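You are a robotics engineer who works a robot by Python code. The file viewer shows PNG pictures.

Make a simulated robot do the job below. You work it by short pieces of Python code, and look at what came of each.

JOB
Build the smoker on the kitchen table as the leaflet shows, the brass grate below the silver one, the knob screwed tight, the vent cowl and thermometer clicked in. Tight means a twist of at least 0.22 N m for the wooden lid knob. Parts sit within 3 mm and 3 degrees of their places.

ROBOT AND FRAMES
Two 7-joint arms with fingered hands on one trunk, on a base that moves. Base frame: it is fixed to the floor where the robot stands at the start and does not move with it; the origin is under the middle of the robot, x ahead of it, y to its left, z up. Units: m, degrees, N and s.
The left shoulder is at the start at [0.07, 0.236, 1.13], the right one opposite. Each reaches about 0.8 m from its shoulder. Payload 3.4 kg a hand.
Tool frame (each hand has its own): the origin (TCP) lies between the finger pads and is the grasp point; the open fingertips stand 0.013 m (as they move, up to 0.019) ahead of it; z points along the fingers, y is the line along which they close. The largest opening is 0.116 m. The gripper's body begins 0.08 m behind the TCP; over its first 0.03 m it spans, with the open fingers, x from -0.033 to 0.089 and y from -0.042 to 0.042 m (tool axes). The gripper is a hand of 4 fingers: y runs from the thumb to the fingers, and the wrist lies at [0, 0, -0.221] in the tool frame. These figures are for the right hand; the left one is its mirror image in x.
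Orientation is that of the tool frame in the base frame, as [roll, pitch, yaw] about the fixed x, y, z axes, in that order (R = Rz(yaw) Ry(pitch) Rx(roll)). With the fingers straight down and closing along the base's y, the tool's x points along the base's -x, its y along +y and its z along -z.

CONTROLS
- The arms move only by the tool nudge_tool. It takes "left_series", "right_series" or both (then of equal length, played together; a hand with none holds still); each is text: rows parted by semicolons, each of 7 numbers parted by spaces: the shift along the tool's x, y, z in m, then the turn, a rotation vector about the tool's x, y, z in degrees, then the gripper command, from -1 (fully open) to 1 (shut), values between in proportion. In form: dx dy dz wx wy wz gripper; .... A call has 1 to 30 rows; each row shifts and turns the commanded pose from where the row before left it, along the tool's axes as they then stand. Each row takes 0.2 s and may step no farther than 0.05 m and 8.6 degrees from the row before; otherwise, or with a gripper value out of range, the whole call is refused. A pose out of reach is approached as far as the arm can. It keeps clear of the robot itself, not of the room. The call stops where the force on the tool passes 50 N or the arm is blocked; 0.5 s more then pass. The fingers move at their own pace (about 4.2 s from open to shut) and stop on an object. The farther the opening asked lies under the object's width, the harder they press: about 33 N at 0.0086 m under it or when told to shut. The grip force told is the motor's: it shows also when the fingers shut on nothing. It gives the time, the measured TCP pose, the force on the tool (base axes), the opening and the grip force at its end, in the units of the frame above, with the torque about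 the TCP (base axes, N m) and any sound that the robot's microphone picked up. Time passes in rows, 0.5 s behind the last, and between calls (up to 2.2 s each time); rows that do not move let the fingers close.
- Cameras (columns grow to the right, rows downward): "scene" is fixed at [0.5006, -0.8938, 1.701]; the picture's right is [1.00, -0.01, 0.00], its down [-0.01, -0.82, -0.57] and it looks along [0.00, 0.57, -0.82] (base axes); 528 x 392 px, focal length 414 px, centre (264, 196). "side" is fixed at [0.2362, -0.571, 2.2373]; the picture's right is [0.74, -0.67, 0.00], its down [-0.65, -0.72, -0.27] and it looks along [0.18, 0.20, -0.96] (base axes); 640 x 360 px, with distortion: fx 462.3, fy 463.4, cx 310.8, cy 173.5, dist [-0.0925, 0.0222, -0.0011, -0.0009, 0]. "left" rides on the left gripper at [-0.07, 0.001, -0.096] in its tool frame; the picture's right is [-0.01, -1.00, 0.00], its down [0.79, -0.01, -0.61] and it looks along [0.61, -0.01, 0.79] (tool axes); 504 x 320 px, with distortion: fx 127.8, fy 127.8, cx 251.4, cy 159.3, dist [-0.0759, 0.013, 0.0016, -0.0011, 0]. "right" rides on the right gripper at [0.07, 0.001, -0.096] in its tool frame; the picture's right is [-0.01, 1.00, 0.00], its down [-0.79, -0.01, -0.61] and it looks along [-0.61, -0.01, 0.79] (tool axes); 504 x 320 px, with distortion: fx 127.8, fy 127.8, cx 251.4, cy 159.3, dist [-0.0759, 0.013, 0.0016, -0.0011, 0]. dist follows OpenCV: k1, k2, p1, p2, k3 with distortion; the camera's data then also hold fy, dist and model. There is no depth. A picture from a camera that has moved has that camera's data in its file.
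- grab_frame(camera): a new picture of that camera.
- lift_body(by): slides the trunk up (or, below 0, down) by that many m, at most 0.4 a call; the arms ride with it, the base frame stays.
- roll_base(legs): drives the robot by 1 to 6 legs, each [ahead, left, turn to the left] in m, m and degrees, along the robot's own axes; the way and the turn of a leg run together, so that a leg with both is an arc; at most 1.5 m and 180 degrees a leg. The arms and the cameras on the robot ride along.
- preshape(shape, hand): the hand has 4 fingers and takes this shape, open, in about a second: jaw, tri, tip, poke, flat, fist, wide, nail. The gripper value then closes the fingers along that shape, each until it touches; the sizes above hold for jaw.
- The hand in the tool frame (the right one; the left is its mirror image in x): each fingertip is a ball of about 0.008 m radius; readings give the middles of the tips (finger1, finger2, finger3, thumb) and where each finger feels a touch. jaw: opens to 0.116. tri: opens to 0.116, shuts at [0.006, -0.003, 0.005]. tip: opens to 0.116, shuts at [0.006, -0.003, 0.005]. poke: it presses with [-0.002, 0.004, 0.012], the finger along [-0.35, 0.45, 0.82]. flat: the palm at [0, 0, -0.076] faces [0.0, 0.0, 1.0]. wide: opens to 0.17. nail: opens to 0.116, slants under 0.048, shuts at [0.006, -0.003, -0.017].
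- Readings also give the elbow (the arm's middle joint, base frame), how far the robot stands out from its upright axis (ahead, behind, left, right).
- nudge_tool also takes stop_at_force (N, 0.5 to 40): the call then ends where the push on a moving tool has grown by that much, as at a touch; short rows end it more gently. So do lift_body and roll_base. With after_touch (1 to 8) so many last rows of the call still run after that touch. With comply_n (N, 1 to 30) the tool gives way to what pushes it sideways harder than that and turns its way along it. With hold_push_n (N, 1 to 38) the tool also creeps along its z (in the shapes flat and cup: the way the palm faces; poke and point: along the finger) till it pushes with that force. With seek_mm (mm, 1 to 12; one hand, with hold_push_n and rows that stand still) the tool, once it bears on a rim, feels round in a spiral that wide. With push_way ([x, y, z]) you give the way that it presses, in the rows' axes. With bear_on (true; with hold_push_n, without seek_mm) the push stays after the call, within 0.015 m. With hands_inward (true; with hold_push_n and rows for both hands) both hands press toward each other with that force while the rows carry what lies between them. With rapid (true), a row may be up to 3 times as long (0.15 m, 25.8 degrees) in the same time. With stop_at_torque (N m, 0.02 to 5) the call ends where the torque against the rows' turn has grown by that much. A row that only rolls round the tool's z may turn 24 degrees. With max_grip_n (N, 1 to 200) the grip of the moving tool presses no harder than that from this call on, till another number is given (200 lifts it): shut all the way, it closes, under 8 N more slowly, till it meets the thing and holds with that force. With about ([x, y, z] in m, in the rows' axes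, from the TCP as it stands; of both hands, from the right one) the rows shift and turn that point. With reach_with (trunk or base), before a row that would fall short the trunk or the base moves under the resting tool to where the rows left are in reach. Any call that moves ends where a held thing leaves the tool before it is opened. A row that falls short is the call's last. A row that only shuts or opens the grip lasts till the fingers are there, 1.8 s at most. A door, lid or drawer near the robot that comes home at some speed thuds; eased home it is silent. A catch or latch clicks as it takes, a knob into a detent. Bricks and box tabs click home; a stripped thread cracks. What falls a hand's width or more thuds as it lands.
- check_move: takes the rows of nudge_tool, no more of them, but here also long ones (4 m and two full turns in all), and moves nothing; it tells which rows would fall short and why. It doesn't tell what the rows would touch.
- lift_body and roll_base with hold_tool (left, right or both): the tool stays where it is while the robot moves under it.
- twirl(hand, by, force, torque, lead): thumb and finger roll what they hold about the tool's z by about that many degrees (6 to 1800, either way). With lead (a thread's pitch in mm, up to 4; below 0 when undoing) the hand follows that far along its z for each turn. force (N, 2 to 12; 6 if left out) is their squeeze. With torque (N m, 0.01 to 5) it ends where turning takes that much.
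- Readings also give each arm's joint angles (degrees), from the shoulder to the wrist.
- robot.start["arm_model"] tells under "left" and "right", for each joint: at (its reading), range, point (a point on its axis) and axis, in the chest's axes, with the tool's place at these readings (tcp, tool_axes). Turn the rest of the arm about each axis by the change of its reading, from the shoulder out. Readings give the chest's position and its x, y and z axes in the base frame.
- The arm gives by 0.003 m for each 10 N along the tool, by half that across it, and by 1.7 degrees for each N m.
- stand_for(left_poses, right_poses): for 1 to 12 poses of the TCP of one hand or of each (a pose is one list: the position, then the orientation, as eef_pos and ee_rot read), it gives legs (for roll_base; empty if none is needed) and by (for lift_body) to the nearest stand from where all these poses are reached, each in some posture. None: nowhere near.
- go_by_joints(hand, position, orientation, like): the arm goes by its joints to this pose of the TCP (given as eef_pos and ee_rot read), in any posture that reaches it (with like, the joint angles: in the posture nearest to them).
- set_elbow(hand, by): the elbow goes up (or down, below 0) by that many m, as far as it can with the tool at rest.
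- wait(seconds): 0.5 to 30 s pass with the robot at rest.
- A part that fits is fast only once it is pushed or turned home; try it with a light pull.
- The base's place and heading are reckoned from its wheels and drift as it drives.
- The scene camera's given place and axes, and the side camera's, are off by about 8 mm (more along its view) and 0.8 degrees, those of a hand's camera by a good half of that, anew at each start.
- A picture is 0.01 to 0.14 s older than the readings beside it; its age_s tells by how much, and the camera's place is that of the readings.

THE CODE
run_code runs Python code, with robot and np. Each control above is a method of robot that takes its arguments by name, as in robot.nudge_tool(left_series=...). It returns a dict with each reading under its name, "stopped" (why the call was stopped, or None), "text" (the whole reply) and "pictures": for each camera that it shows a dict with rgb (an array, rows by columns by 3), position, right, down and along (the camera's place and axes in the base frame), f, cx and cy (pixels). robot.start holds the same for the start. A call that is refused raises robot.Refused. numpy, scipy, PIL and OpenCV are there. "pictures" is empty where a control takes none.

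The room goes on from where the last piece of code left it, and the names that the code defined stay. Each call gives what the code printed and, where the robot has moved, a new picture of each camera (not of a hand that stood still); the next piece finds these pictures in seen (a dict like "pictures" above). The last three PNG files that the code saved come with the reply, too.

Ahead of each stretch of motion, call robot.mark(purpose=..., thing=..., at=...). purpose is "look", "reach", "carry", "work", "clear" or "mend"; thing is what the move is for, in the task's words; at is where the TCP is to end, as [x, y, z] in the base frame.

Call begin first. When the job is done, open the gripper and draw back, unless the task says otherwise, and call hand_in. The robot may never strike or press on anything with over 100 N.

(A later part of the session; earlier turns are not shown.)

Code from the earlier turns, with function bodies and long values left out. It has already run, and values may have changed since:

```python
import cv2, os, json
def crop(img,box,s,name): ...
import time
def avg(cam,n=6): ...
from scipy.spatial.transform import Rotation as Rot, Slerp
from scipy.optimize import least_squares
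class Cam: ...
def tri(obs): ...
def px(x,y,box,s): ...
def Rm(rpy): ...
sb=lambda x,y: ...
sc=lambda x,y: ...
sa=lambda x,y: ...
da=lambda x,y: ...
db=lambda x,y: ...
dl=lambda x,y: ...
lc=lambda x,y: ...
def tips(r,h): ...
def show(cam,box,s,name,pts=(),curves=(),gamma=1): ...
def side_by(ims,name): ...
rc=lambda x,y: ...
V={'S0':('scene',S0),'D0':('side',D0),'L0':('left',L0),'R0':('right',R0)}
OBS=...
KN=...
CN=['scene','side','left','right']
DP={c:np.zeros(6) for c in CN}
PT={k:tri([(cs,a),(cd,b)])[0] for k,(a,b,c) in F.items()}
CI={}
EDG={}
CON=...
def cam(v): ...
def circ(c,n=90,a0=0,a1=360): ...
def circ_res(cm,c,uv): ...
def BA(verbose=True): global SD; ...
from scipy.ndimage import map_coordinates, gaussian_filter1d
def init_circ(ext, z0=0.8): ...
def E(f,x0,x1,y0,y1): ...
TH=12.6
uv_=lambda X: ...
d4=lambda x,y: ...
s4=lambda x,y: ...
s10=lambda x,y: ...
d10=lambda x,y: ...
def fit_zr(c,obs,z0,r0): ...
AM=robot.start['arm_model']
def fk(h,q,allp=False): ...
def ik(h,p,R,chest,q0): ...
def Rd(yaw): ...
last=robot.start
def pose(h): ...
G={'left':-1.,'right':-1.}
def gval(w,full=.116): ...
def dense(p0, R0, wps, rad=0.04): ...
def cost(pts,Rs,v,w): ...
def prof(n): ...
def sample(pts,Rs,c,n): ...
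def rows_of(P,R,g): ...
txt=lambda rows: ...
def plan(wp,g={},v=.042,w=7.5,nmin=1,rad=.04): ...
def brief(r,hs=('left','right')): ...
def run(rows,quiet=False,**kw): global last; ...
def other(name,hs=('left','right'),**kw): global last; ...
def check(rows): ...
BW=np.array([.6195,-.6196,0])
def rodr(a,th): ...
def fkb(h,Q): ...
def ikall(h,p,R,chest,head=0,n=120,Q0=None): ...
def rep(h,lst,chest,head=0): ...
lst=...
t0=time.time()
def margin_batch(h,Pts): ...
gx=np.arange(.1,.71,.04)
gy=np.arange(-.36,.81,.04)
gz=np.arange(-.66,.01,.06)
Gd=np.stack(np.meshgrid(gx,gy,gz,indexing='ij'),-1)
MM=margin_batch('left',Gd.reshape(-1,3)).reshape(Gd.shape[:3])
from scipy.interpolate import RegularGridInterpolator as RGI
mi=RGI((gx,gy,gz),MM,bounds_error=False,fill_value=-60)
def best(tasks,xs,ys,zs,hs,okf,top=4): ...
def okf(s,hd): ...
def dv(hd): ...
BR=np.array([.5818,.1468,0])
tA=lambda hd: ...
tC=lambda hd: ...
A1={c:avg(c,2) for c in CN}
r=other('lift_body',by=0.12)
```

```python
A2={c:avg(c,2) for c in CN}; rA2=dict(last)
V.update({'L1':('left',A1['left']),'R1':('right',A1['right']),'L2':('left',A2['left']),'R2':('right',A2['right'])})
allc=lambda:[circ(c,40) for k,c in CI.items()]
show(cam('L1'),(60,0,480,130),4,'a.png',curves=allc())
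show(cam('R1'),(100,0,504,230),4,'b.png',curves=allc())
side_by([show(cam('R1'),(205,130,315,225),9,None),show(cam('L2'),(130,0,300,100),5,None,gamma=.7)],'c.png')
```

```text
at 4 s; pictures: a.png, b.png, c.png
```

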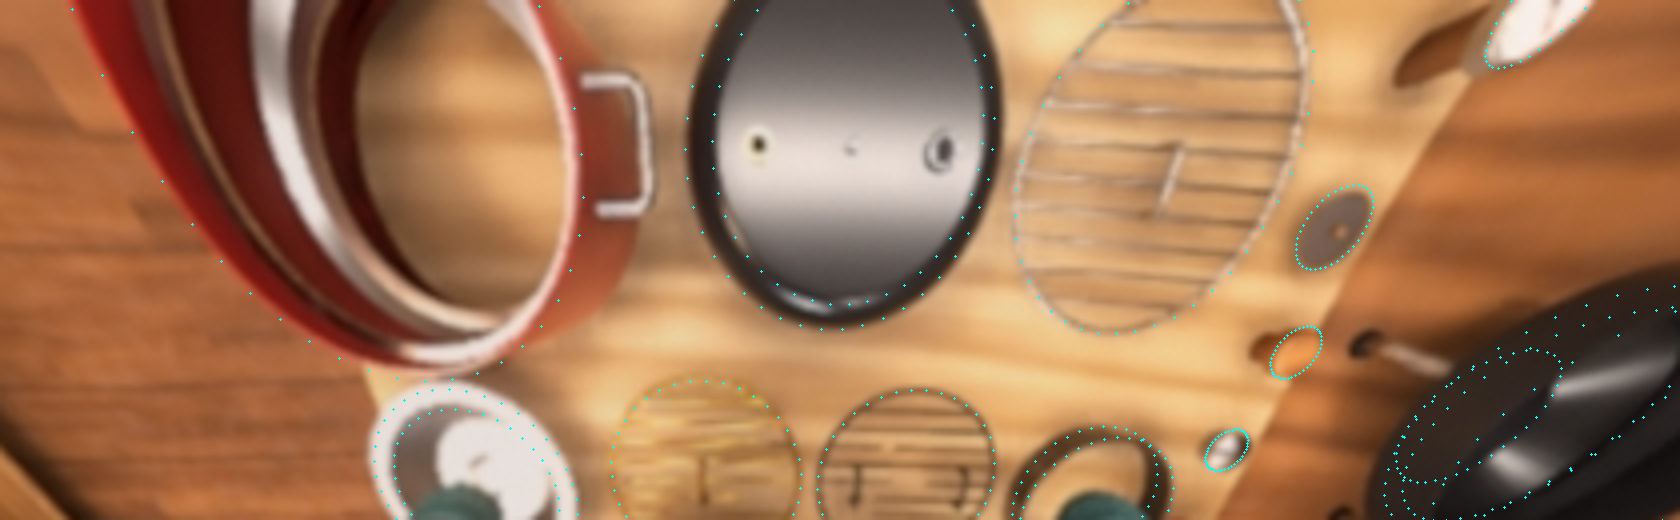

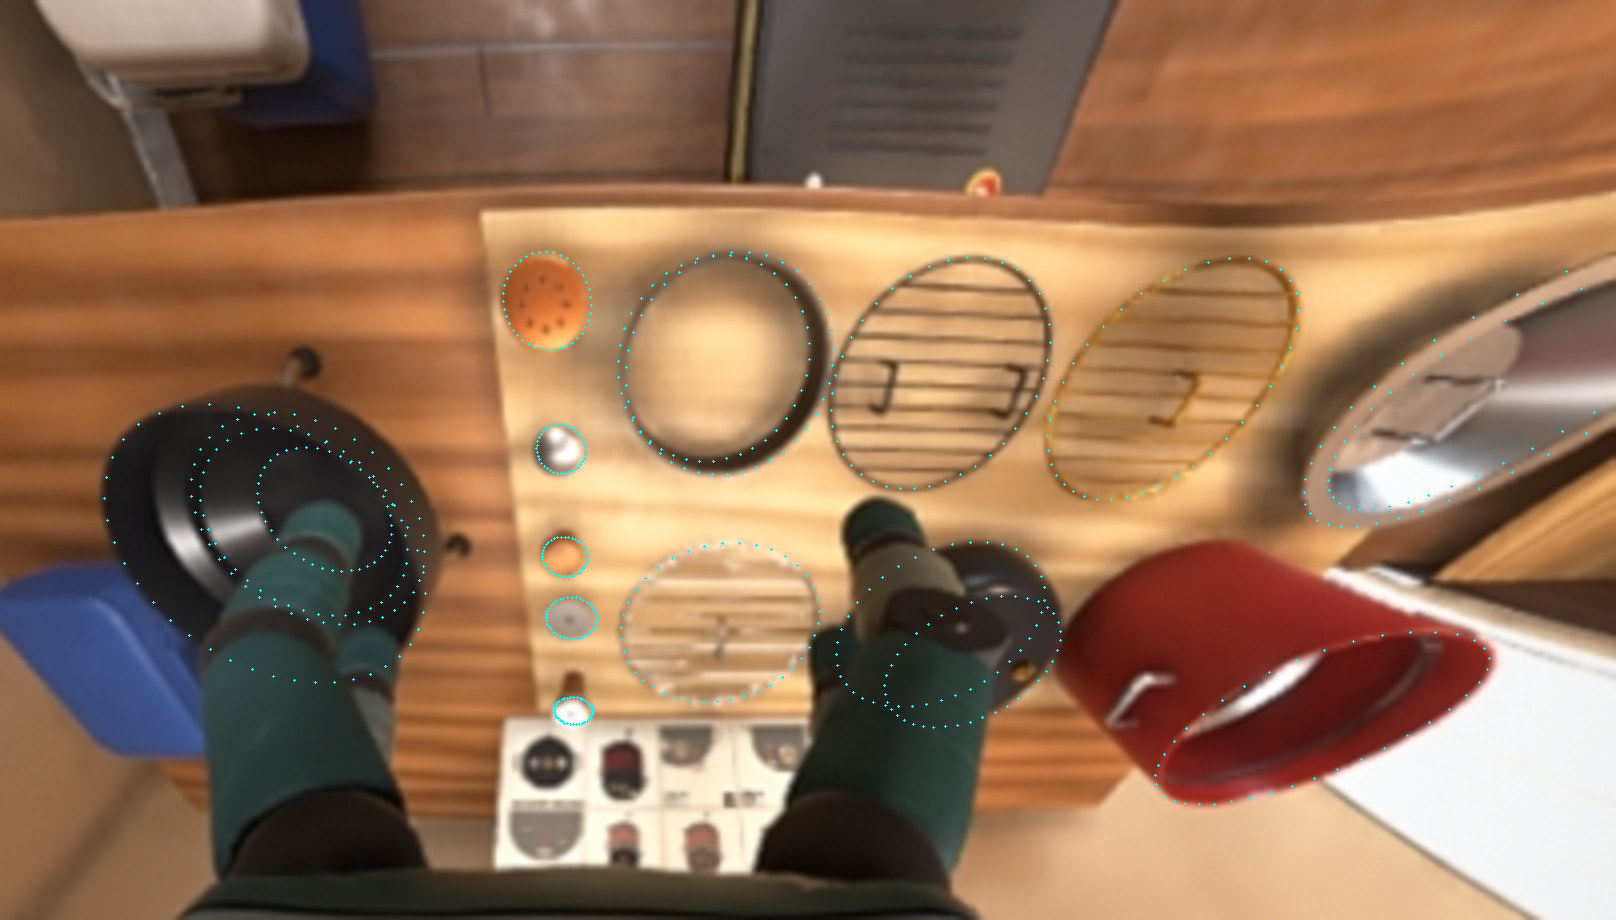

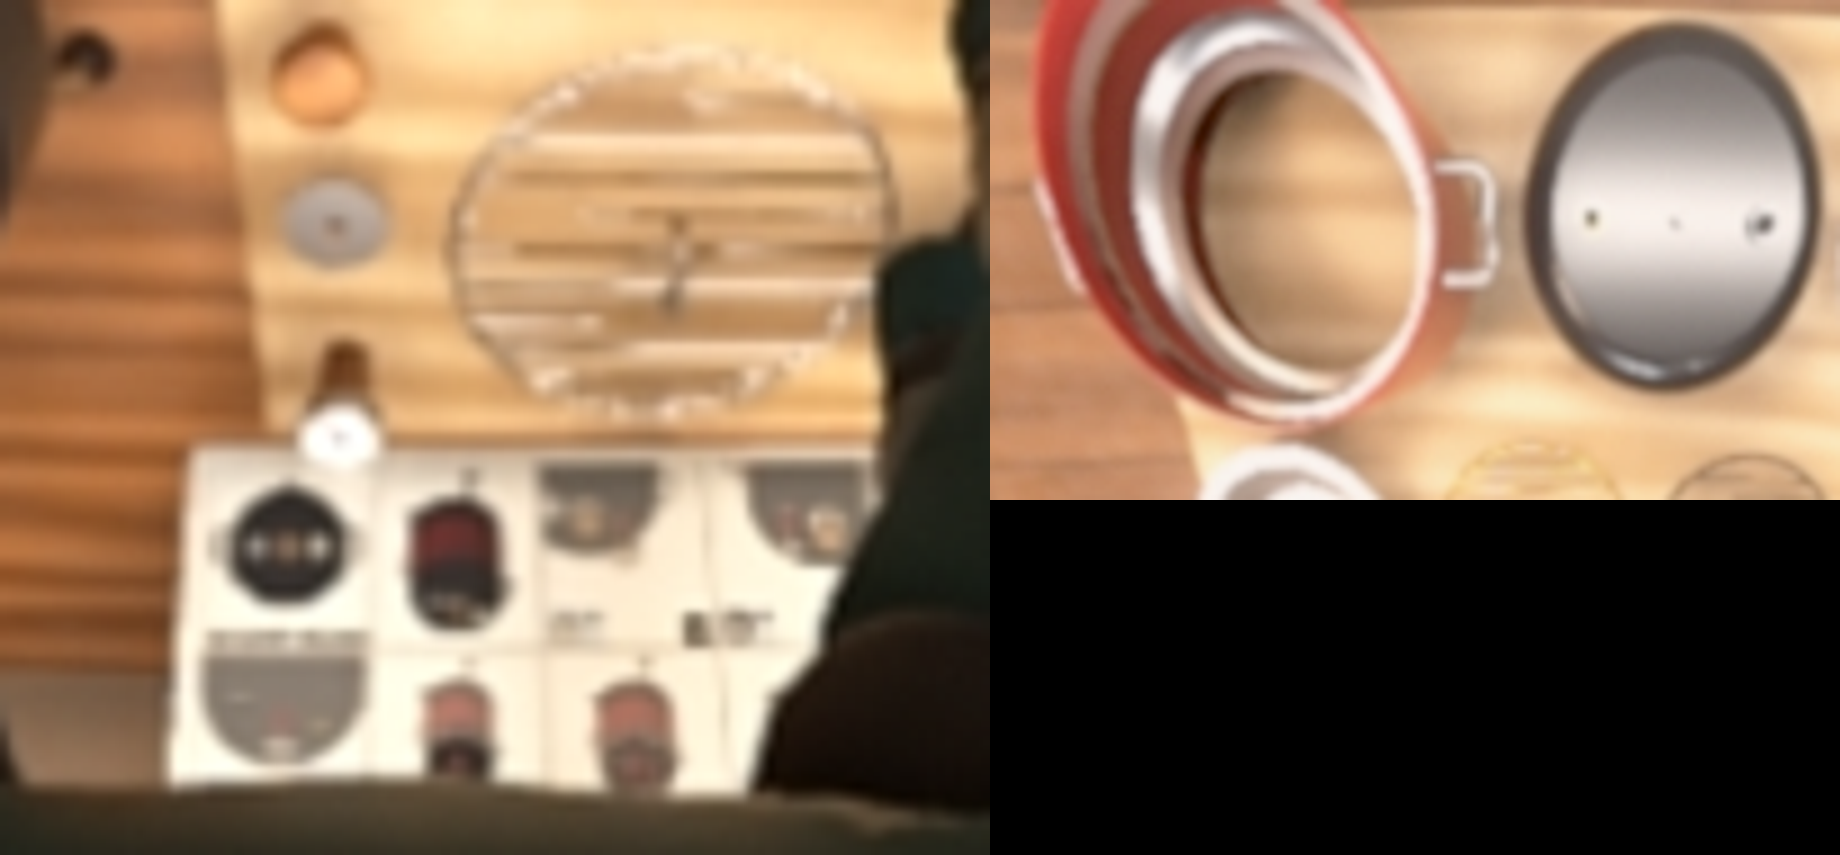

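```python
def chest_now():
    return np.array(last['chest position']),last['robot x, y, heading'][2]
ch,hd=chest_now()
rep('right',lst[:7]+[('barrel',BR-dv(TH)+[0,0,.9],TH),('barrel up',BR-dv(TH)+[0,0,1.05],TH)],ch,hd)
Q,m,El=ikall('right',[.441,-.194,.85],Rd(TH),ch,hd,n=300)
o=np.argsort(El[:,2]); 
for i in o[::8]: print(Q[i].round(0),m[i].round(0),El[i])
def jpath(h,q1):
    q0=np.array(last[h+'_joint angles']); ch,hd=chest_now(); Rh=Rm([0,0,hd])
    a,b,P,A=fkb(h,np.linspace(q0,q1,9))
    for i in range(9): print((Rh@a[i]+ch).round(3),(Rh@b[i][:,2]).round(2),(Rh@P[i,3]+ch).round(2))
qg=Q[m.argmax()]; jpath('right',qg)
```

```text
grate up   | m 10 [  21   49  -49  134 -131  102  154] ez 1.07 | none
grate      | m 18 [  11   44  -54  117 -146   86  147] ez 1.05 | none
bowl up    | m 42 [ 75  85 -92  68 -85  73  72] ez 1.24 | m 22 [-44 117  -7  68 -43  53  61] ez 1.32
bowl       | m 54 [ 60  76 -90  57 -79  61  68] ez 1.20 | none
ring up    | m  7 [ -24   48   14  137 -127  107  117] ez 1.08 | m  7 [ 116   98 -138  137 -109   78  133] ez 1.22
ring       | m 26 [ -23   56  -12  118 -136   77  121] ez 1.09 | none
box        | m 25 [ -37   34   23  113 -139   85   86] ez 1.06 | m 31 [  62   95 -113  113 -113   43  117] ez 1.24
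barrel     | m 21 [  74   -2  -90   54 -103   81  147] ez 1.17 | none
barrel up  | m 23 [ 102    0 -106   61  -71   83  149] ez 1.30 | none
[-18. -13.  -9. 128. 164. 111.  89.] 0.0 [ 0.1555 -0.2611  0.9881]
[  -9.   20.  -23.  128. -164.  111.  123.] 0.0 [ 0.23   -0.3978  0.9882]
[-18. -13.  -9. 128. 164. 111.  89.] 0.0 [ 0.1555 -0.2609  0.9882]
[-20. -23.  -6. 128. 155. 108.  80.] 0.0 [ 0.1447 -0.218   1.0036]
[-20. -23.  -6. 128. 155. 108.  80.] 0.0 [ 0.1447 -0.218   1.0036]
[-20. -23.  -6. 128. 155. 108.  80.] 0.0 [ 0.1447 -0.218   1.0036]
[-20. -23.  -6. 128. 155. 108.  80.] 0.0 [ 0.1447 -0.218   1.0036]
[-20. -23.  -6. 128. 155. 108.  80.] 0.0 [ 0.1447 -0.218   1.0036]
[   7.   42.  -41.  128. -144.  101.  144.] 14.0 [ 0.3076 -0.4661  1.0373]
[  24.   52.  -60.  128. -134.   92.  155.] 16.0 [ 0.3567 -0.4868  1.0833]
[  38.   55.  -74.  128. -130.   85.  161.] 11.0 [ 0.3835 -0.4905  1.1135]
[  71.   54. -109.  128. -121.   71.  171.] 1.0 [ 0.4339 -0.4775  1.1834]
[ 0.492 -0.429  1.165] [ 0. -0. -1.] [ 0.2  -0.51  1.44]
[ 0.492 -0.436  1.112] [-0.08 -0.03 -1.  ] [ 0.23 -0.54  1.4 ]
[ 0.492 -0.433  1.059] [-0.14 -0.06 -0.99] [ 0.26 -0.56  1.35]
[ 0.489 -0.419  1.006] [-0.17 -0.08 -0.98] [ 0.29 -0.57  1.3 ]
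[ 0.485 -0.393  0.957] [-0.17 -0.1  -0.98] [ 0.31 -0.57  1.25]
[ 0.478 -0.356  0.915] [-0.15 -0.11 -0.98] [ 0.32 -0.56  1.19]
[ 0.468 -0.31   0.881] [-0.12 -0.09 -0.99] [ 0.33 -0.54  1.14]
[ 0.455 -0.255  0.858] [-0.06 -0.06 -1.  ] [ 0.33 -0.51  1.09]
[ 0.441 -0.194  0.85 ] [-0.  0. -1.] [ 0.32 -0.47  1.05]
at 4 s; pictures: none, as the robot has not moved
```

```python
robot.mark(purpose='reach',thing='black charcoal grate',at=[0.441,-0.194,0.782])
r=other('go_by_joints',hs=['right'],hand='right',position=[.441,-.194,.835],orientation=[180,0,TH-180],like=[20,51,-58,125,-137,90,153])
B1={c:avg(c,2) for c in CN}; rB1=dict(last); V['R3']=('right',B1['right'])
show(cam('R3'),(60,0,460,230),4,'a.png',curves=allc(),pts=[PT['h1'],PT['h2'],PT['hb']])
```

```text
t 7.4 stopped: None {}
  right {'eef_pos': [0.4422, -0.1942, 0.834], 'ee_rot': [-180.0, -0.1, -167.3], 'ft_force': [-0.4, 1.0, -0.3], 'ft_torque': [-0.03, 0.02, 0.02], 'grip_width': 0.1159, 'finger_force': 0.1, 'joint angles': [20.5, 50.2, -58.1, 126.6, -137.4, 91.1, 153.4], 'elbow': [0.3464, -0.4831, 1.0744]}
at 7 s; pictures: scene, right, side, a.png
```

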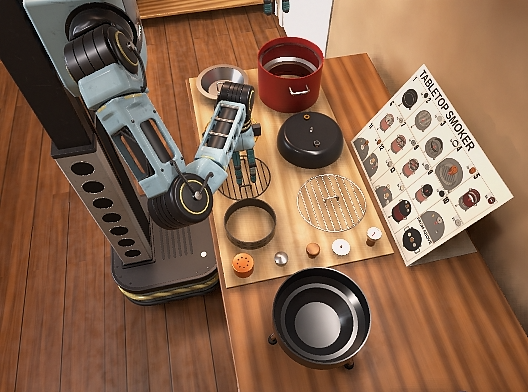

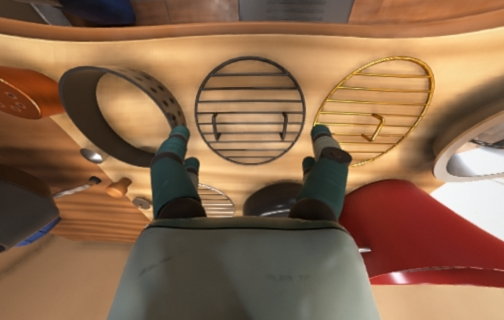

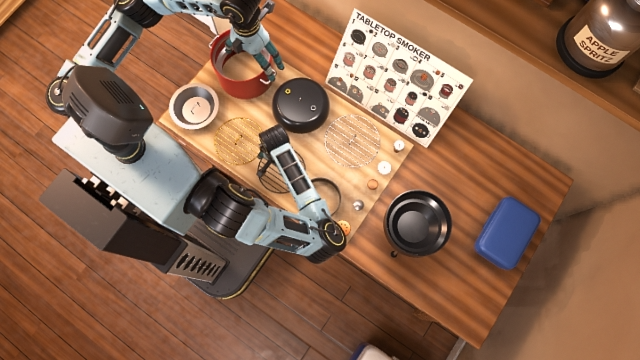

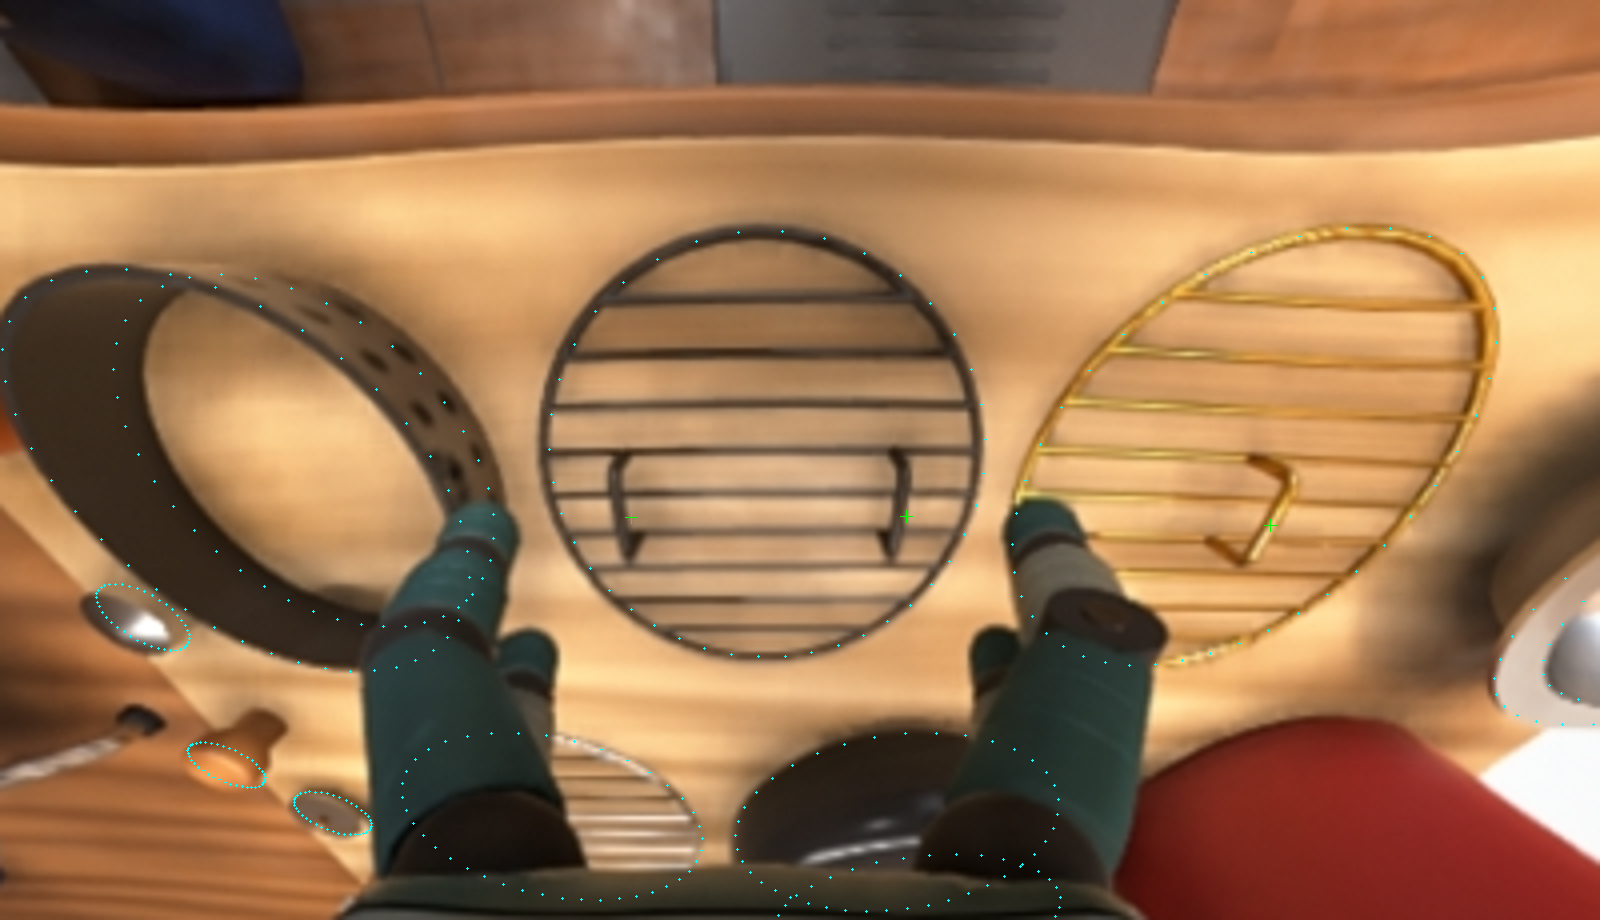

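```python
from scipy.sparse import lil_matrix
VS={v:0 for v in V}
for v in ['L1','R1','L2','R2','R3']: VS[v]=1
STC={0:np.zeros(3),1:np.array([.105,-.096,0])}; DS={0:np.zeros(3),1:np.zeros(3)}; DV={}; STAND=1
def mkcam(v,dp,ds,dvv):
    c=Cam(V[v][1],dp)
    if V[v][0] in('left','right'):
        Rz=Rot.from_rotvec([0,0,ds[2]]).as_matrix(); o=STC[VS[v]]
        c.pos=Rz@(c.pos-o)+o+[ds[0],ds[1],0]+dvv[:3]; c.M=c.M@Rz.T@Rot.from_rotvec(dvv[3:]).as_matrix().T
    return c
def cam(v): return mkcam(v,DP[V[v][0]],DS[VS[v]],DV.get(v,np.zeros(6)))
def handmask(v):
    im=V[v][1]['rgb'].astype(float); m=(im[...,1]>im[...,0]+2)&(im[...,1]>im[...,2]-12)
    m=cv2.morphologyEx(m.astype(np.uint8),cv2.MORPH_OPEN,np.ones((3,3),np.uint8))
    if V[v][0] in('left','right'):
        m[:115]=0; m[215:]=1; m=cv2.morphologyEx(m,cv2.MORPH_CLOSE,np.ones((35,3),np.uint8))
    return cv2.dilate(m,np.ones((11,11),np.uint8))>0
def edges(v,c,kind='edge',a0=0,a1=360,n=36,sr=2.,cm=None,usemask=True):
    cm=cm or cam(v); im=cm.rgb.astype(float); mk=handmask(v)&usemask; X=circ(c,n,a0,a1); p=cm.proj(X); tg=cm.proj(circ(c,n,a0+.1,a1+.1))-p; tg/=np.linalg.norm(tg,axis=1)[:,None]; nr=np.c_[tg[:,1],-tg[:,0]]
    s=np.arange(-sr-3,sr+3.01,.1); out=[]; zc=((X-cm.pos)@cm.M[2])/np.linalg.norm(X-cm.pos,axis=1)
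    for i in range(n):
        if zc[i]<.4 or not(4<p[i,0]<im.shape[1]-5 and 4<p[i,1]<im.shape[0]-5) or mk[int(p[i,1]),int(p[i,0])]: continue
        q=p[i]+s[:,None,None]*nr[i]+np.array([-1,-.5,0,.5,1])[None,:,None]*tg[i]
        pr=np.stack([map_coordinates(im[...,k],[q[...,1],q[...,0]],order=1,mode='nearest').mean(1) for k in range(3)],1)
        if kind=='edge': g=np.linalg.norm(gaussian_filter1d(pr,6,axis=0,order=1),axis=1)
        elif kind=='dark': g=gaussian_filter1d(pr.sum(1)-pr.sum(1).mean(),10,order=2)
        elif kind=='bright': g=-gaussian_filter1d(pr.sum(1)-pr.sum(1).mean(),10,order=2)
        elif kind=='gold': w=pr[:,2]; g=gaussian_filter1d(w-w.mean(),11,order=2)
        elif kind=='grey': w=pr[:,0]-pr[:,2]; g=gaussian_filter1d(w-w.mean(),10,order=2)
        g[np.abs(s)>sr]=-1e9; j=g.argmax()
        if abs(s[j])<sr-.15: out.append(p[i]+s[j]*nr[i])
    return np.array(out).reshape(-1,2)
def addE(v,k,kind='edge',a0=0,a1=360,n=30,sg=.5,sr=2.):
    e=edges(v,CI[k],kind,a0,a1,n,sr)
    if len(e)>3: EDG[(v,k)]=(e,sg)
FROZEN=set()
def BA(verbose=True,iters=6):
    global SDs
    par={}
    for c in CN: par['dp',c]=DP[c].copy()
    for s in DS: par['ds',s]=DS[s].copy()
    used={o[0] for o in OBS}|{o[0] for o in KN}|{o[0] for o in EDG}
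    for v in used: par['dv',v]=DV.get(v,np.zeros(6)).copy()
    for k in PT: par['p',k]=PT[k].copy()
    for k in CI: par['c',k]=np.array(CI[k],float)
    off={};n=0
    for k in par: off[k]=n;n+=len(par[k])
    x=np.concatenate(list(par.values())); sl=lambda k:slice(off[k],off[k]+len(par[k]))
    mu=x.copy(); sg=np.full(n,.03)
    for k in par:
        if k[0]=='dp': mu[sl(k)]=0; sg[sl(k)]=(1 if k[1] in('scene','side') else .6)*np.array([.006,.006,.012,.01,.01,.01])
        if k[0]=='ds': mu[sl(k)]=0; sg[sl(k)]=[.01,.01,.02] if k[1] else 1e-6
        if k[0]=='dv': mu[sl(k)]=0; sg[sl(k)]=[.0006]*3+[.0012]*3 if V[k[1]][0] in('left','right') else 1e-6
    for it in range(iters):
        Hh=np.diag(1/sg**2); g=(x-mu)/sg**2; eps=1e-6; stats={}
        for v in used:
            ks=[('dp',V[v][0]),('ds',VS[v]),('dv',v)]; ix=np.concatenate([np.arange(n)[sl(k)] for k in ks]); y=x[ix]
            ys=[y]+[y+eps*e for e in np.eye(15)]; cms=[mkcam(v,a[:6],a[6:9],a[9:]) for a in ys]
            def kn(cm,X,a): 
                o=STC[VS[v]]; X=Rot.from_rotvec([0,0,a[8]]).as_matrix()@(X-o)+o+[a[6],a[7],0]
                return (mkcam(v,a[:6],a[6:9],np.zeros(6)) if V[v][0] in('left','right') else cm).proj(X)
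            B=[(('p',k),lambda cm,z,a,uv=uv:cm.proj(z)-uv,s) for vv,k,uv,s in OBS if vv==v]+[(('c',k),lambda cm,z,a,uv=uv:circ_res(cm,z,uv),s) for (vv,k),(uv,s) in EDG.items() if vv==v]+[(None,lambda cm,z,a,uv=uv,X=X:kn(cm,X,a)-uv,s) for vv,X,uv,s in KN if vv==v]
            for k,f,s in B:
                z=x[sl(k)] if k else np.zeros(0); r0=f(cms[0],z,y)
                J=np.array([f(c,z,a)-r0 for c,a in zip(cms[1:],ys[1:])]+[f(cms[0],z+eps*e,y)-r0 for e in np.eye(len(z))]).T/eps/s
                w=1/(1+(r0/s/1.5)**2); i2=np.r_[ix,np.arange(n)[sl(k)]] if k else ix
                Hh[np.ix_(i2,i2)]+=J.T@(w[:,None]*J); g[i2]+=J.T@(w*r0/s); stats[v,k,len(stats)]=(r0,s)
        def con(x): return np.concatenate([np.ravel(f({k:x[sl(('p',k))] for k in PT},{k:x[sl(('c',k))] for k in CI})) for f in CON])
        r0=con(x); o0=off['p',next(iter(PT))]; J=np.zeros((len(r0),n))
        for i in range(o0,n):
            xx=x.copy();xx[i]+=eps;J[:,i]=(con(xx)-r0)/eps
        Hh+=J.T@J; g+=J.T@r0; x=x-np.linalg.solve(Hh,g)
    sd=np.sqrt(np.diag(np.linalg.inv(Hh))); SDs={k:sd[sl(k)] for k in par}
    for k in par: {'dp':DP,'ds':DS,'dv':DV,'p':PT,'c':CI}[k[0]][k[1]]=x[sl(k)].copy()
    if verbose:
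        for k in par:
            if k[0] in('dp','ds'): print(k,x[sl(k)],sd[sl(k)])
        print('dv',{v:(DV[v]*1000).round(1).tolist() for v in sorted(used) if V[v][0] in('left','right')})
        for k,(r0,s) in stats.items():
            if np.median(np.abs(r0))>1.3*s: print(' bad',k,np.median(np.abs(r0)).round(2))
for v in ['S0','D0','L0','R0','L1','R1','L2','R2','R3']:
    addE(v,'gblack','dark',sg=.35); addE(v,'gbrass','gold',sg=.45); addE(v,'gsilver','grey',sg=.45)
for v in ['S0','D0']:
    for k in ['bowl_floor','ledge_i','box_top','knob_top','disc_top','therm_top','cowl_c','pan_rim']: addE(v,k,n=20)
for v in ['L0','L1','L2','R0','R1','R2']: addE(v,'pan_rim',n=20,sg=.8)
for v in ['R1','R2']:
    for k in ['box_top','disc_top']: addE(v,k,n=12,sg=.8)
l1=lambda x,y:px(x,y,(60,0),4); r1=lambda x,y:px(x,y,(100,0),4); r3=l1; l2=lambda x,y:px(x-990,y,(130,0),5)
OBS=[o for o in OBS if not(o[1] in('hb','hp','h2') and o[0]=='R0')]
OBS+=[('L1','brass_sock',l1(759,144),.4),('L1','vent_sock',l1(942,151),.5),('R1','brass_sock',r1(1022,671),.4),('L2','brass_sock',l2(1591,217),.4),('R1','board_nr',r1(480,211),.4),('R1','box',r1(544,305),.3),('R1','disc',r1(570,619),.4),('R1','therm',r1(571,714),.4),('R1','leaf_br',r1(503,718),.5),('R3','disc',r3(325,820),.6)]
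CON.append(lambda P,C:[(C['gblack'][2]-C['gbrass'][2])/.0003,(C['gblack'][2]-C['gsilver'][2])/.0003,(C['gblack'][2]-.002-P['board_nr'][2])/.0007,*((C['bowl_floor']-C['ledge_i'])[:2]/.0001)])
t0=time.time();BA();print(time.time()-t0)
for k in CI:
    if SDs['c',k][0]<.01: print(k,CI[k],SDs['c',k])
c3=cam('R3')
for p,q in [((628,453),(615,470)),((638,532),(626,558)),((892,450),(905,467)),((882,530),(892,556))]:
    X=c3.onz(r3(*p),CI['gblack'][2]+.001); zs=np.arange(.76,.8,.0002); z=zs[np.argmin([np.linalg.norm(c3.proj([X[0],X[1],z])-r3(*q)) for z in zs])]; print(uv_(X)-uv_(CI['gblack']),z)
```

```text
('dp', 'scene') [ 0.0068 -0.0002 -0.0002  0.0073  0.0089  0.0054] [0.0018 0.0016 0.0016 0.0016 0.0018 0.0017]
('dp', 'side') [-0.0005 -0.0001  0.0063  0.0024  0.0015 -0.0058] [0.0029 0.0031 0.0019 0.0023 0.0021 0.0018]
('dp', 'left') [-0.0027  0.0029  0.0066  0.0121  0.0006  0.0028] [0.0006 0.0006 0.0007 0.0021 0.002  0.0019]
('dp', 'right') [ 0.002   0.003  -0.008   0.0047  0.003   0.0007] [0.0006 0.0005 0.0007 0.0017 0.0016 0.0016]
('ds', 0) [-0. -0. -0.] [0. 0. 0.]
('ds', 1) [-0.0008  0.0017  0.0003] [0.0007 0.0009 0.0015]
dv {'L0': [-0.1, 0.0, -0.2, 0.5, 0.0, -0.7], 'L1': [-0.5, -0.4, 0.2, -0.4, 1.0, 0.5], 'L2': [0.3, -0.1, 0.2, -0.4, -0.5, 0.5], 'R0': [-0.3, -0.0, 0.4, 0.1, -0.1, 0.3], 'R1': [0.2, -0.2, -0.0, -0.5, -0.9, 0.6], 'R2': [-0.7, 0.4, 0.2, 1.2, 1.2, 0.7], 'R3': [0.7, 0.3, -0.7, -0.7, -0.3, -1.6]}
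 bad ('L0', ('p', 'board_nr'), 65) 0.75
 bad ('L0', ('p', 'box'), 69) 0.93
1.210493564605713
ledge_i [ 0.6187 -0.6195  0.8269  0.0724] [0.001  0.0009 0.0018 0.0003]
bowl_floor [ 0.6187 -0.6195  0.7959  0.0498] [0.001  0.0009 0.0019 0.0002]
gblack [ 0.4401 -0.1946  0.7621  0.0772] [0.0007 0.0007 0.0009 0.0001]
gbrass [ 0.401  -0.0217  0.762   0.0825] [0.0008 0.0008 0.0009 0.0002]
gsilver [ 0.683  -0.278   0.7623  0.091 ] [0.0009 0.0009 0.0009 0.0002]
pan_rim [0.3644 0.1641 0.8004 0.0851] [0.001  0.0013 0.0012 0.0003]
box_top [ 0.451  -0.4731  0.7956  0.0249] [0.0007 0.0008 0.0015 0.0002]
knob_top [ 0.6211 -0.4319  0.7891  0.0164] [0.0009 0.001  0.002  0.0003]
disc_top [ 0.6938 -0.4192  0.7721  0.0222] [0.001  0.001  0.0016 0.0002]
therm_top [ 0.7713 -0.4011  0.8107  0.0167] [0.0011 0.0011 0.0019 0.0002]
cowl_c [ 0.5438 -0.4531  0.7805  0.0164] [0.0009 0.001  0.0021 0.0003]
[-0.0152 -0.0454  0.001 ] 0.7805999999999977
[ 0.0147 -0.0466  0.001 ] 0.7833999999999974
[-0.0155  0.0455  0.001 ] 0.7815999999999976
[0.0145 0.0455 0.001 ] 0.7833999999999974
at 7 s; pictures: none, as the robot has not moved
```

```python
def pose(h,r=None):
    r=r or last; ds=DS[STAND]; o=STC[STAND]; Rz=Rot.from_rotvec([0,0,ds[2]]).as_matrix()
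    return Rz@(np.array(r[h+'_eef_pos'],float)-o)+o+[ds[0],ds[1],0],Rz@Rm(r[h+'_ee_rot'])
def grip(h,g,n=1,**kw): return run({h:[np.r_[np.zeros(6),g]]*n},**kw)
NV=[10]
def snap(*cams,n=2):
    NV[0]+=1; o=[]
    for c in cams:
        v={'scene':'S','side':'D','left':'L','right':'R'}[c]+str(NV[0]); V[v]=(c,avg(c,n)); VS[v]=STAND; RD[v]=dict(last); o.append(v)
    print(o); return o
RD={}
tg=np.array([.4401,-.1946,.7825])-DV['R3'][:3]*.5
robot.mark(purpose='reach',thing='black charcoal grate',at=list(tg))
r=run(plan({'right':[(tg,Rd(TH))]},{'right':gval(.106)},v=.015))
r=grip('right',gval(.082),max_grip_n=12)
print(r['text'])
v,=snap('right'); show(cam(v),(120,20,390,230),5,'a.png',curves=[circ(CI['gblack'])])
```

```text
t 8.9 stopped: None {}
  right {'eef_pos': [0.4397, -0.1982, 0.7838], 'ee_rot': [-180.0, -0.2, -167.3], 'ft_force': [-0.2, -0.8, 0.1], 'ft_torque': [-0.02, -0.01, 0.01], 'grip_width': 0.1052, 'finger_force': 0.1, 'joint angles': [17.5, 48.3, -60.9, 119.0, -142.3, 83.9, 151.1], 'elbow': [0.3398, -0.481, 1.0656], "joints allow a turn about the tool's z of": [40.0, -360.0]}
t 10.6 stopped: None {}
  right {'eef_pos': [0.4396, -0.1982, 0.784], 'ee_rot': [-180.0, -0.2, -167.3], 'ft_force': [0.6, 1.0, 1.0], 'mean force': [-0.23, -0.08, 0.42], 'ft_torque': [0.05, 0.03, 0.05], 'grip_width': 0.0848, 'finger_force': 3.8, 'touch': [[0.0117, 0.0461, 0.0027], [-0.0183, 0.0498, 0.0042], [-0.0189, -0.0477, 0.0044], [0.0123, -0.0446, 0.0054]], 'joint angles': [17.5, 48.3, -60.9, 119.0, -142.3, 83.9, 151.2], 'elbow': [0.3361, -0.4786, 1.0627], "joints allow a turn about the tool's z of": [40.0, -360.0]}
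clock: 10.6
left_eef_pos: [0.5127, -0.0566, 1.2279]
left_ee_rot: [179.9, -0.1, -167.3]
left_ft_force: [0.2, 1.1, 0.1]
left_mean force: [-0.24, -0.14, 0.25]
left_ft_torque: [0.01, -0.01, 0.0]
left_grip_width: 0.116
left_finger_force: 0.0
left_shape: jaw
left_fingertips: [[-0.0194, 0.0662, 0.0051], [0.0194, 0.0662, 0.0046], [0.019, -0.0663, 0.0048], [-0.0195, -0.0664, 0.0049]]
left_joint angles: [103.4, 1.7, -68.3, 78.0, -80.5, 114.1, -9.0]
left_elbow: [0.3833, 0.1909, 1.3247]
right_eef_pos: [0.4396, -0.1982, 0.784]
right_ee_rot: [-180.0, -0.2, -167.3]
right_ft_force: [0.6, 1.0, 1.0]
right_mean force: [-0.23, -0.08, 0.42]
right_ft_torque: [0.05, 0.03, 0.05]
right_grip_width: 0.0848
right_finger_force: 3.8
right_shape: jaw
right_fingertips: [[0.0189, 0.0405, 0.0065], [-0.019, 0.0548, 0.0046], [-0.0189, -0.0543, 0.004], [0.0188, -0.0437, 0.0064]]
right_touch: [[0.0117, 0.0461, 0.0027], [-0.0183, 0.0498, 0.0042], [-0.0189, -0.0477, 0.0044], [0.0123, -0.0446, 0.0054]]
right_joint angles: [17.5, 48.3, -60.9, 119.0, -142.3, 83.9, 151.2]
right_elbow: [0.3361, -0.4786, 1.0627]
right joints allow a turn about the tool's z of: [40.0, -360.0]
trunk travel left (down, up): [-0.756, 0.184]
robot x, y, heading: [0.1047, -0.0959, 12.5]
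stands out: [0.504, 0.263, 0.298, 0.496]
chest position: [0.1075, -0.0975, 1.2501]
chest axes: [[0.9756, 0.2198, -0.0023], [-0.2198, 0.9756, 0.0009], [0.0024, -0.0004, 1.0]]
['R11']
at 11 s; pictures: scene, right, side, a.png
```

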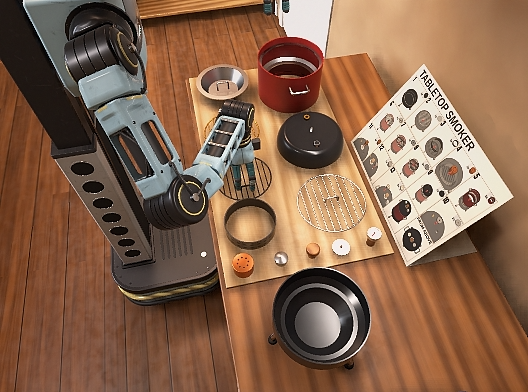

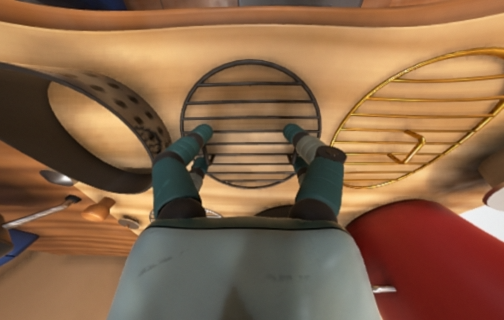

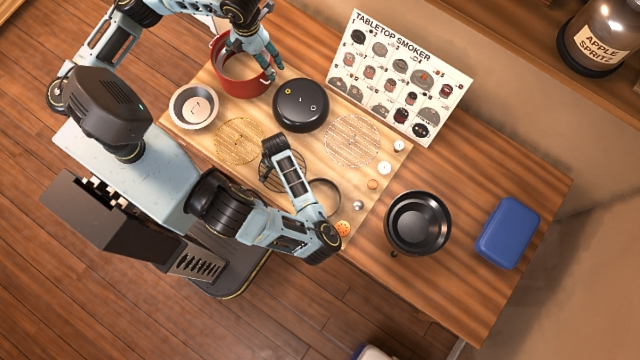

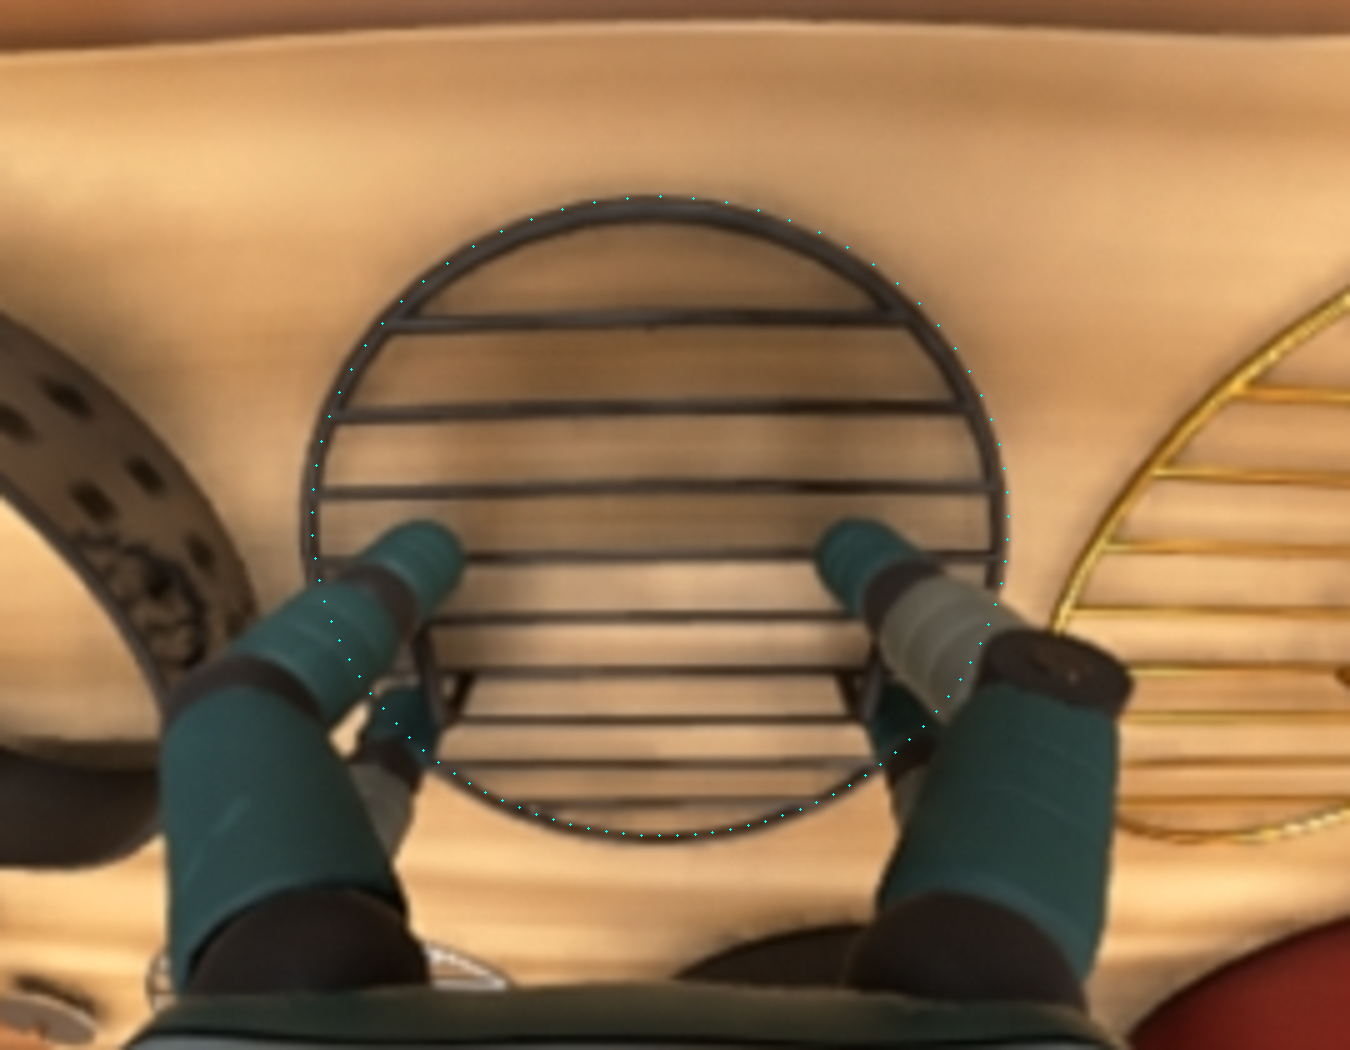

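```python
def brief(r,hs=('left','right')):
    print('t',r.get('clock'),'stopped:',r['stopped'],{k:v for k,v in r.items() if k not in robot.start and not k.startswith(('left','right'))})
    for h in hs: print(' ',h,'world',pose(h,r)[0],{k[len(h)+1:]:v for k,v in r.items() if k.startswith(h) and k[len(h)+1:] not in('shape','eef_pos','elbow')})
def fit3d(cm,c,uv,fixr=True,tilt=True,z=None):
    # circle pose (centre, normal) from edge pixels
    d=cm.ray(uv)
    def r(x):
        nn=np.array([x[3],x[4],1]);nn/=np.linalg.norm(nn); X=cm.pos+d*(((x[:3]-cm.pos)@nn)/(d@nn))[:,None]
        return np.r_[(np.linalg.norm(X-x[:3],axis=1)-c[3])*1000,x[3:]*(1 if tilt else 1e4),0 if z is None else (x[2]-z)*1e5]
    s=least_squares(r,[*c[:3],0,0],loss='soft_l1',f_scale=.4,x_scale=.01); return s.x[:3],np.degrees(s.x[3:]),np.median(np.abs(s.fun))
def track(v,c,kind,a0=0,a1=360,tilt=True,z=None,cm=None,srs=(5,3,2)):
    c=np.array(c,float); cm=cm or cam(v)
    for sr in srs:
        e=edges(v,c,kind,a0,a1,60,sr,cm); c[:3]=fit3d(cm,c,e,tilt=False,z=z)[0]
    return fit3d(cm,c,e,tilt=tilt,z=z)
def intool(h,X,r=None): p,R=pose(h,r); return R.T@(X-p)
o=track('R11',CI['gblack'],'dark'); print(o,intool('right',o[0]))
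r=grip('right',gval(.074),max_grip_n=12)
robot.mark(purpose='carry',thing='black charcoal grate',at=[0.619,-0.62,0.848])
p,R=pose('right')
r=run(plan({'right':[(p+[0,0,.03],None)]},v=.015))
v,=snap('right'); c=np.r_[o[0]+[0,0,.03],.0772]; o=track(v,c,'dark'); print(o,intool('right',o[0]))
show(cam(v),(120,20,390,230),5,'a.png',curves=[circ(c)])
```

```text
(array([ 0.4429, -0.1962,  0.7629]), array([ 1.4288, -0.2288]), np.float64(0.4172498552637849)) [-0.0042 -0.0007  0.0211]
t 11.5 stopped: None {}
  right world [ 0.439  -0.1963  0.784 ] {'ee_rot': [-180.0, -0.2, -167.3], 'ft_force': [0.6, 1.1, 0.0], 'mean force': [0.13, 0.03, 0.59], 'ft_torque': [-0.01, -0.03, 0.02], 'grip_width': 0.0738, 'finger_force': 4.9, 'fingertips': [[0.0196, 0.0328, 0.0059], [-0.0192, 0.0536, 0.0041], [-0.0191, -0.0526, 0.0049], [0.0193, -0.04, 0.0062]], 'touch': [None, [-0.0181, 0.0493, 0.0036], [-0.0178, -0.0484, 0.0039], [0.0122, -0.0441, 0.0033]], 'joint angles': [17.5, 48.3, -60.9, 119.0, -142.3, 83.9, 151.1], "joints allow a turn about the tool's z of": [40.0, -360.0]}
t 13.4 stopped: stopped in row 5 (right hand): the held thing left the tool; the commanded pose is now the measured one {'stopped in row 5 (right hand)': 'the held thing left the tool; the commanded pose is now the measured one'}
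  right world [ 0.4393 -0.1947  0.8144] {'ee_rot': [-180.0, -0.2, -167.3], 'ft_force': [0.5, 0.2, -0.8], 'ft_torque': [0.01, 0.01, 0.01], 'grip_width': 0.0788, 'finger_force': 0.0, 'fingertips': [[0.0186, 0.04, 0.0043], [-0.019, 0.0543, 0.0035], [-0.0195, -0.0532, 0.004], [0.0182, -0.0437, 0.0052]], 'touch': [None, [-0.0182, 0.0484, 0.0042], [-0.0179, -0.0496, 0.0038], None], 'joint angles': [18.6, 49.8, -59.0, 123.9, -139.7, 88.0, 152.3], "joints allow a turn about the tool's z of": [40.0, -360.0]}
['R12']
(array([ 0.4434, -0.1974,  0.7965]), array([-1.7121, -2.6355]), np.float64(0.5785419607648584)) [-0.0035 -0.0036  0.0179]
at 14 s; pictures: scene, right, side, a.png
```

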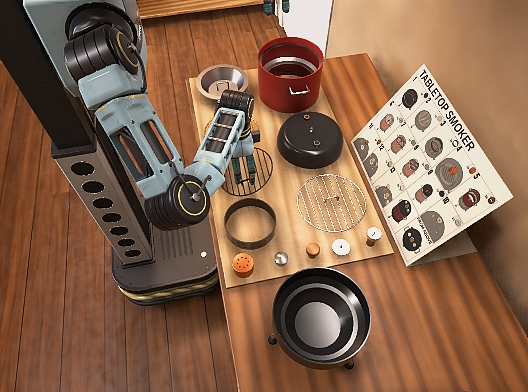

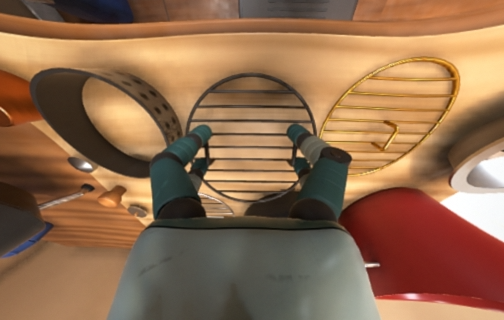

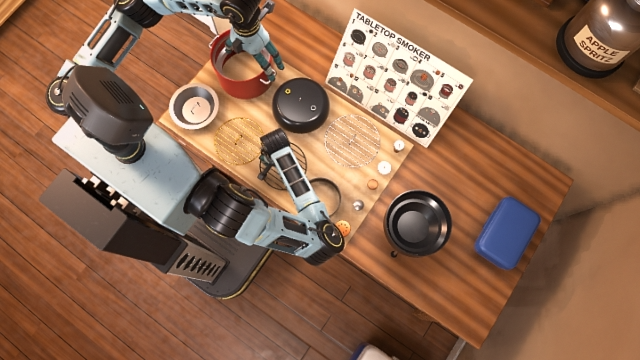

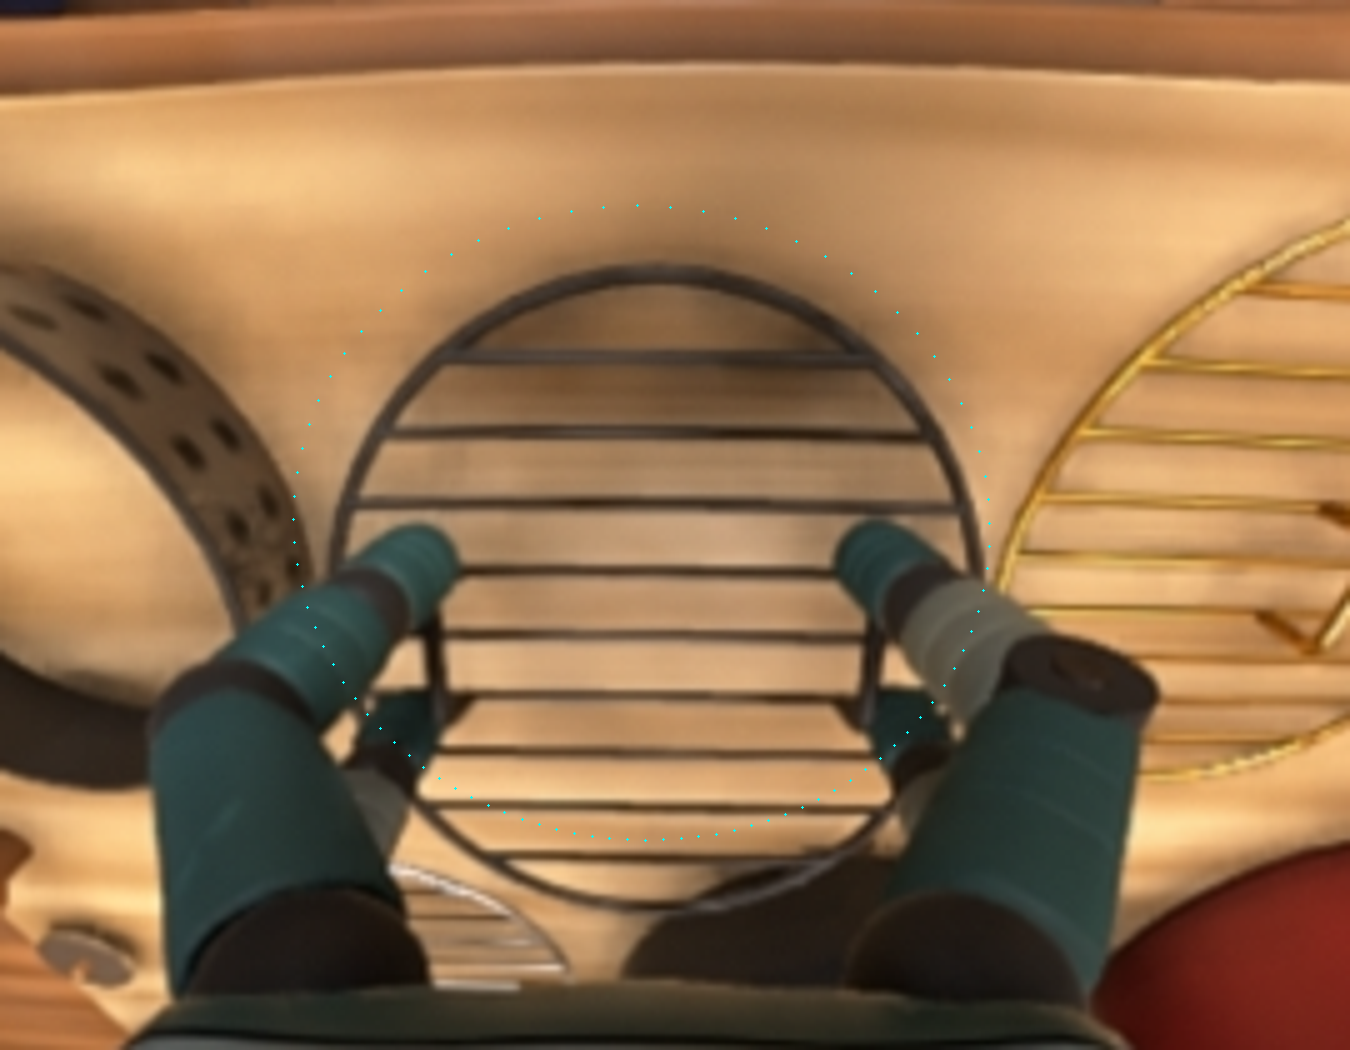

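```python
robot.mark(purpose='mend',thing='black charcoal grate',at=[0.44,-0.195,0.785])
p,R=pose('right')
rows=plan({'right':[(p-[0,0,.029],None)]},v=.012)
rows['right']+=[np.r_[np.zeros(6),gval(.106)]]
r=run(rows)
r=other('preshape',hs=['right'],shape='tip',hand='right'); G['right']=-1
v,=snap('right'); o=track(v,CI['gblack'],'dark',srs=(8,5,3,2)); print(o,intool('right',o[0]))
show(cam(v),(120,20,390,230),5,'a.png',curves=[circ(np.r_[o[0],.0772])])
```

```text
t 16.0 stopped: None {}
  right world [ 0.44   -0.1957  0.7853] {'ee_rot': [-180.0, -0.1, -167.2], 'ft_force': [0.2, 0.1, 1.2], 'ft_torque': [0.03, -0.04, 0.02], 'grip_width': 0.1065, 'finger_force': 0.0, 'fingertips': [[0.0185, 0.0605, 0.0043], [-0.0187, 0.0553, 0.0071], [-0.0195, -0.0547, 0.006], [0.0185, -0.0612, 0.0047]], 'touch': [None, [-0.0184, 0.0484, 0.0032], [-0.0169, -0.0494, 0.0045], None], 'joint angles': [17.1, 48.3, -60.6, 119.2, -142.5, 84.1, 151.0], "joints allow a turn about the tool's z of": [40.0, -360.0]}
t 16.9 stopped: None {}
  right world [ 0.4397 -0.1956  0.7849] {'ee_rot': [-179.9, -0.2, -167.3], 'ft_force': [-0.2, 0.5, 0.5], 'ft_torque': [0.01, -0.02, -0.03], 'grip_width': 0.1161, 'finger_force': 0.0, 'fingertips': [[0.0184, 0.066, 0.0053], [-0.0186, 0.0659, 0.0052], [-0.0188, -0.0661, 0.0048], [0.0175, -0.0662, 0.0052]], 'joint angles': [17.1, 48.2, -60.6, 119.1, -142.5, 84.0, 151.0]}
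['R13']
(array([ 0.4395, -0.1952,  0.7618]), array([-0.3705, -0.1464]), np.float64(0.10918605813212828)) [0.     0.0005 0.0231]
at 17 s; pictures: scene, right, side, a.png
```

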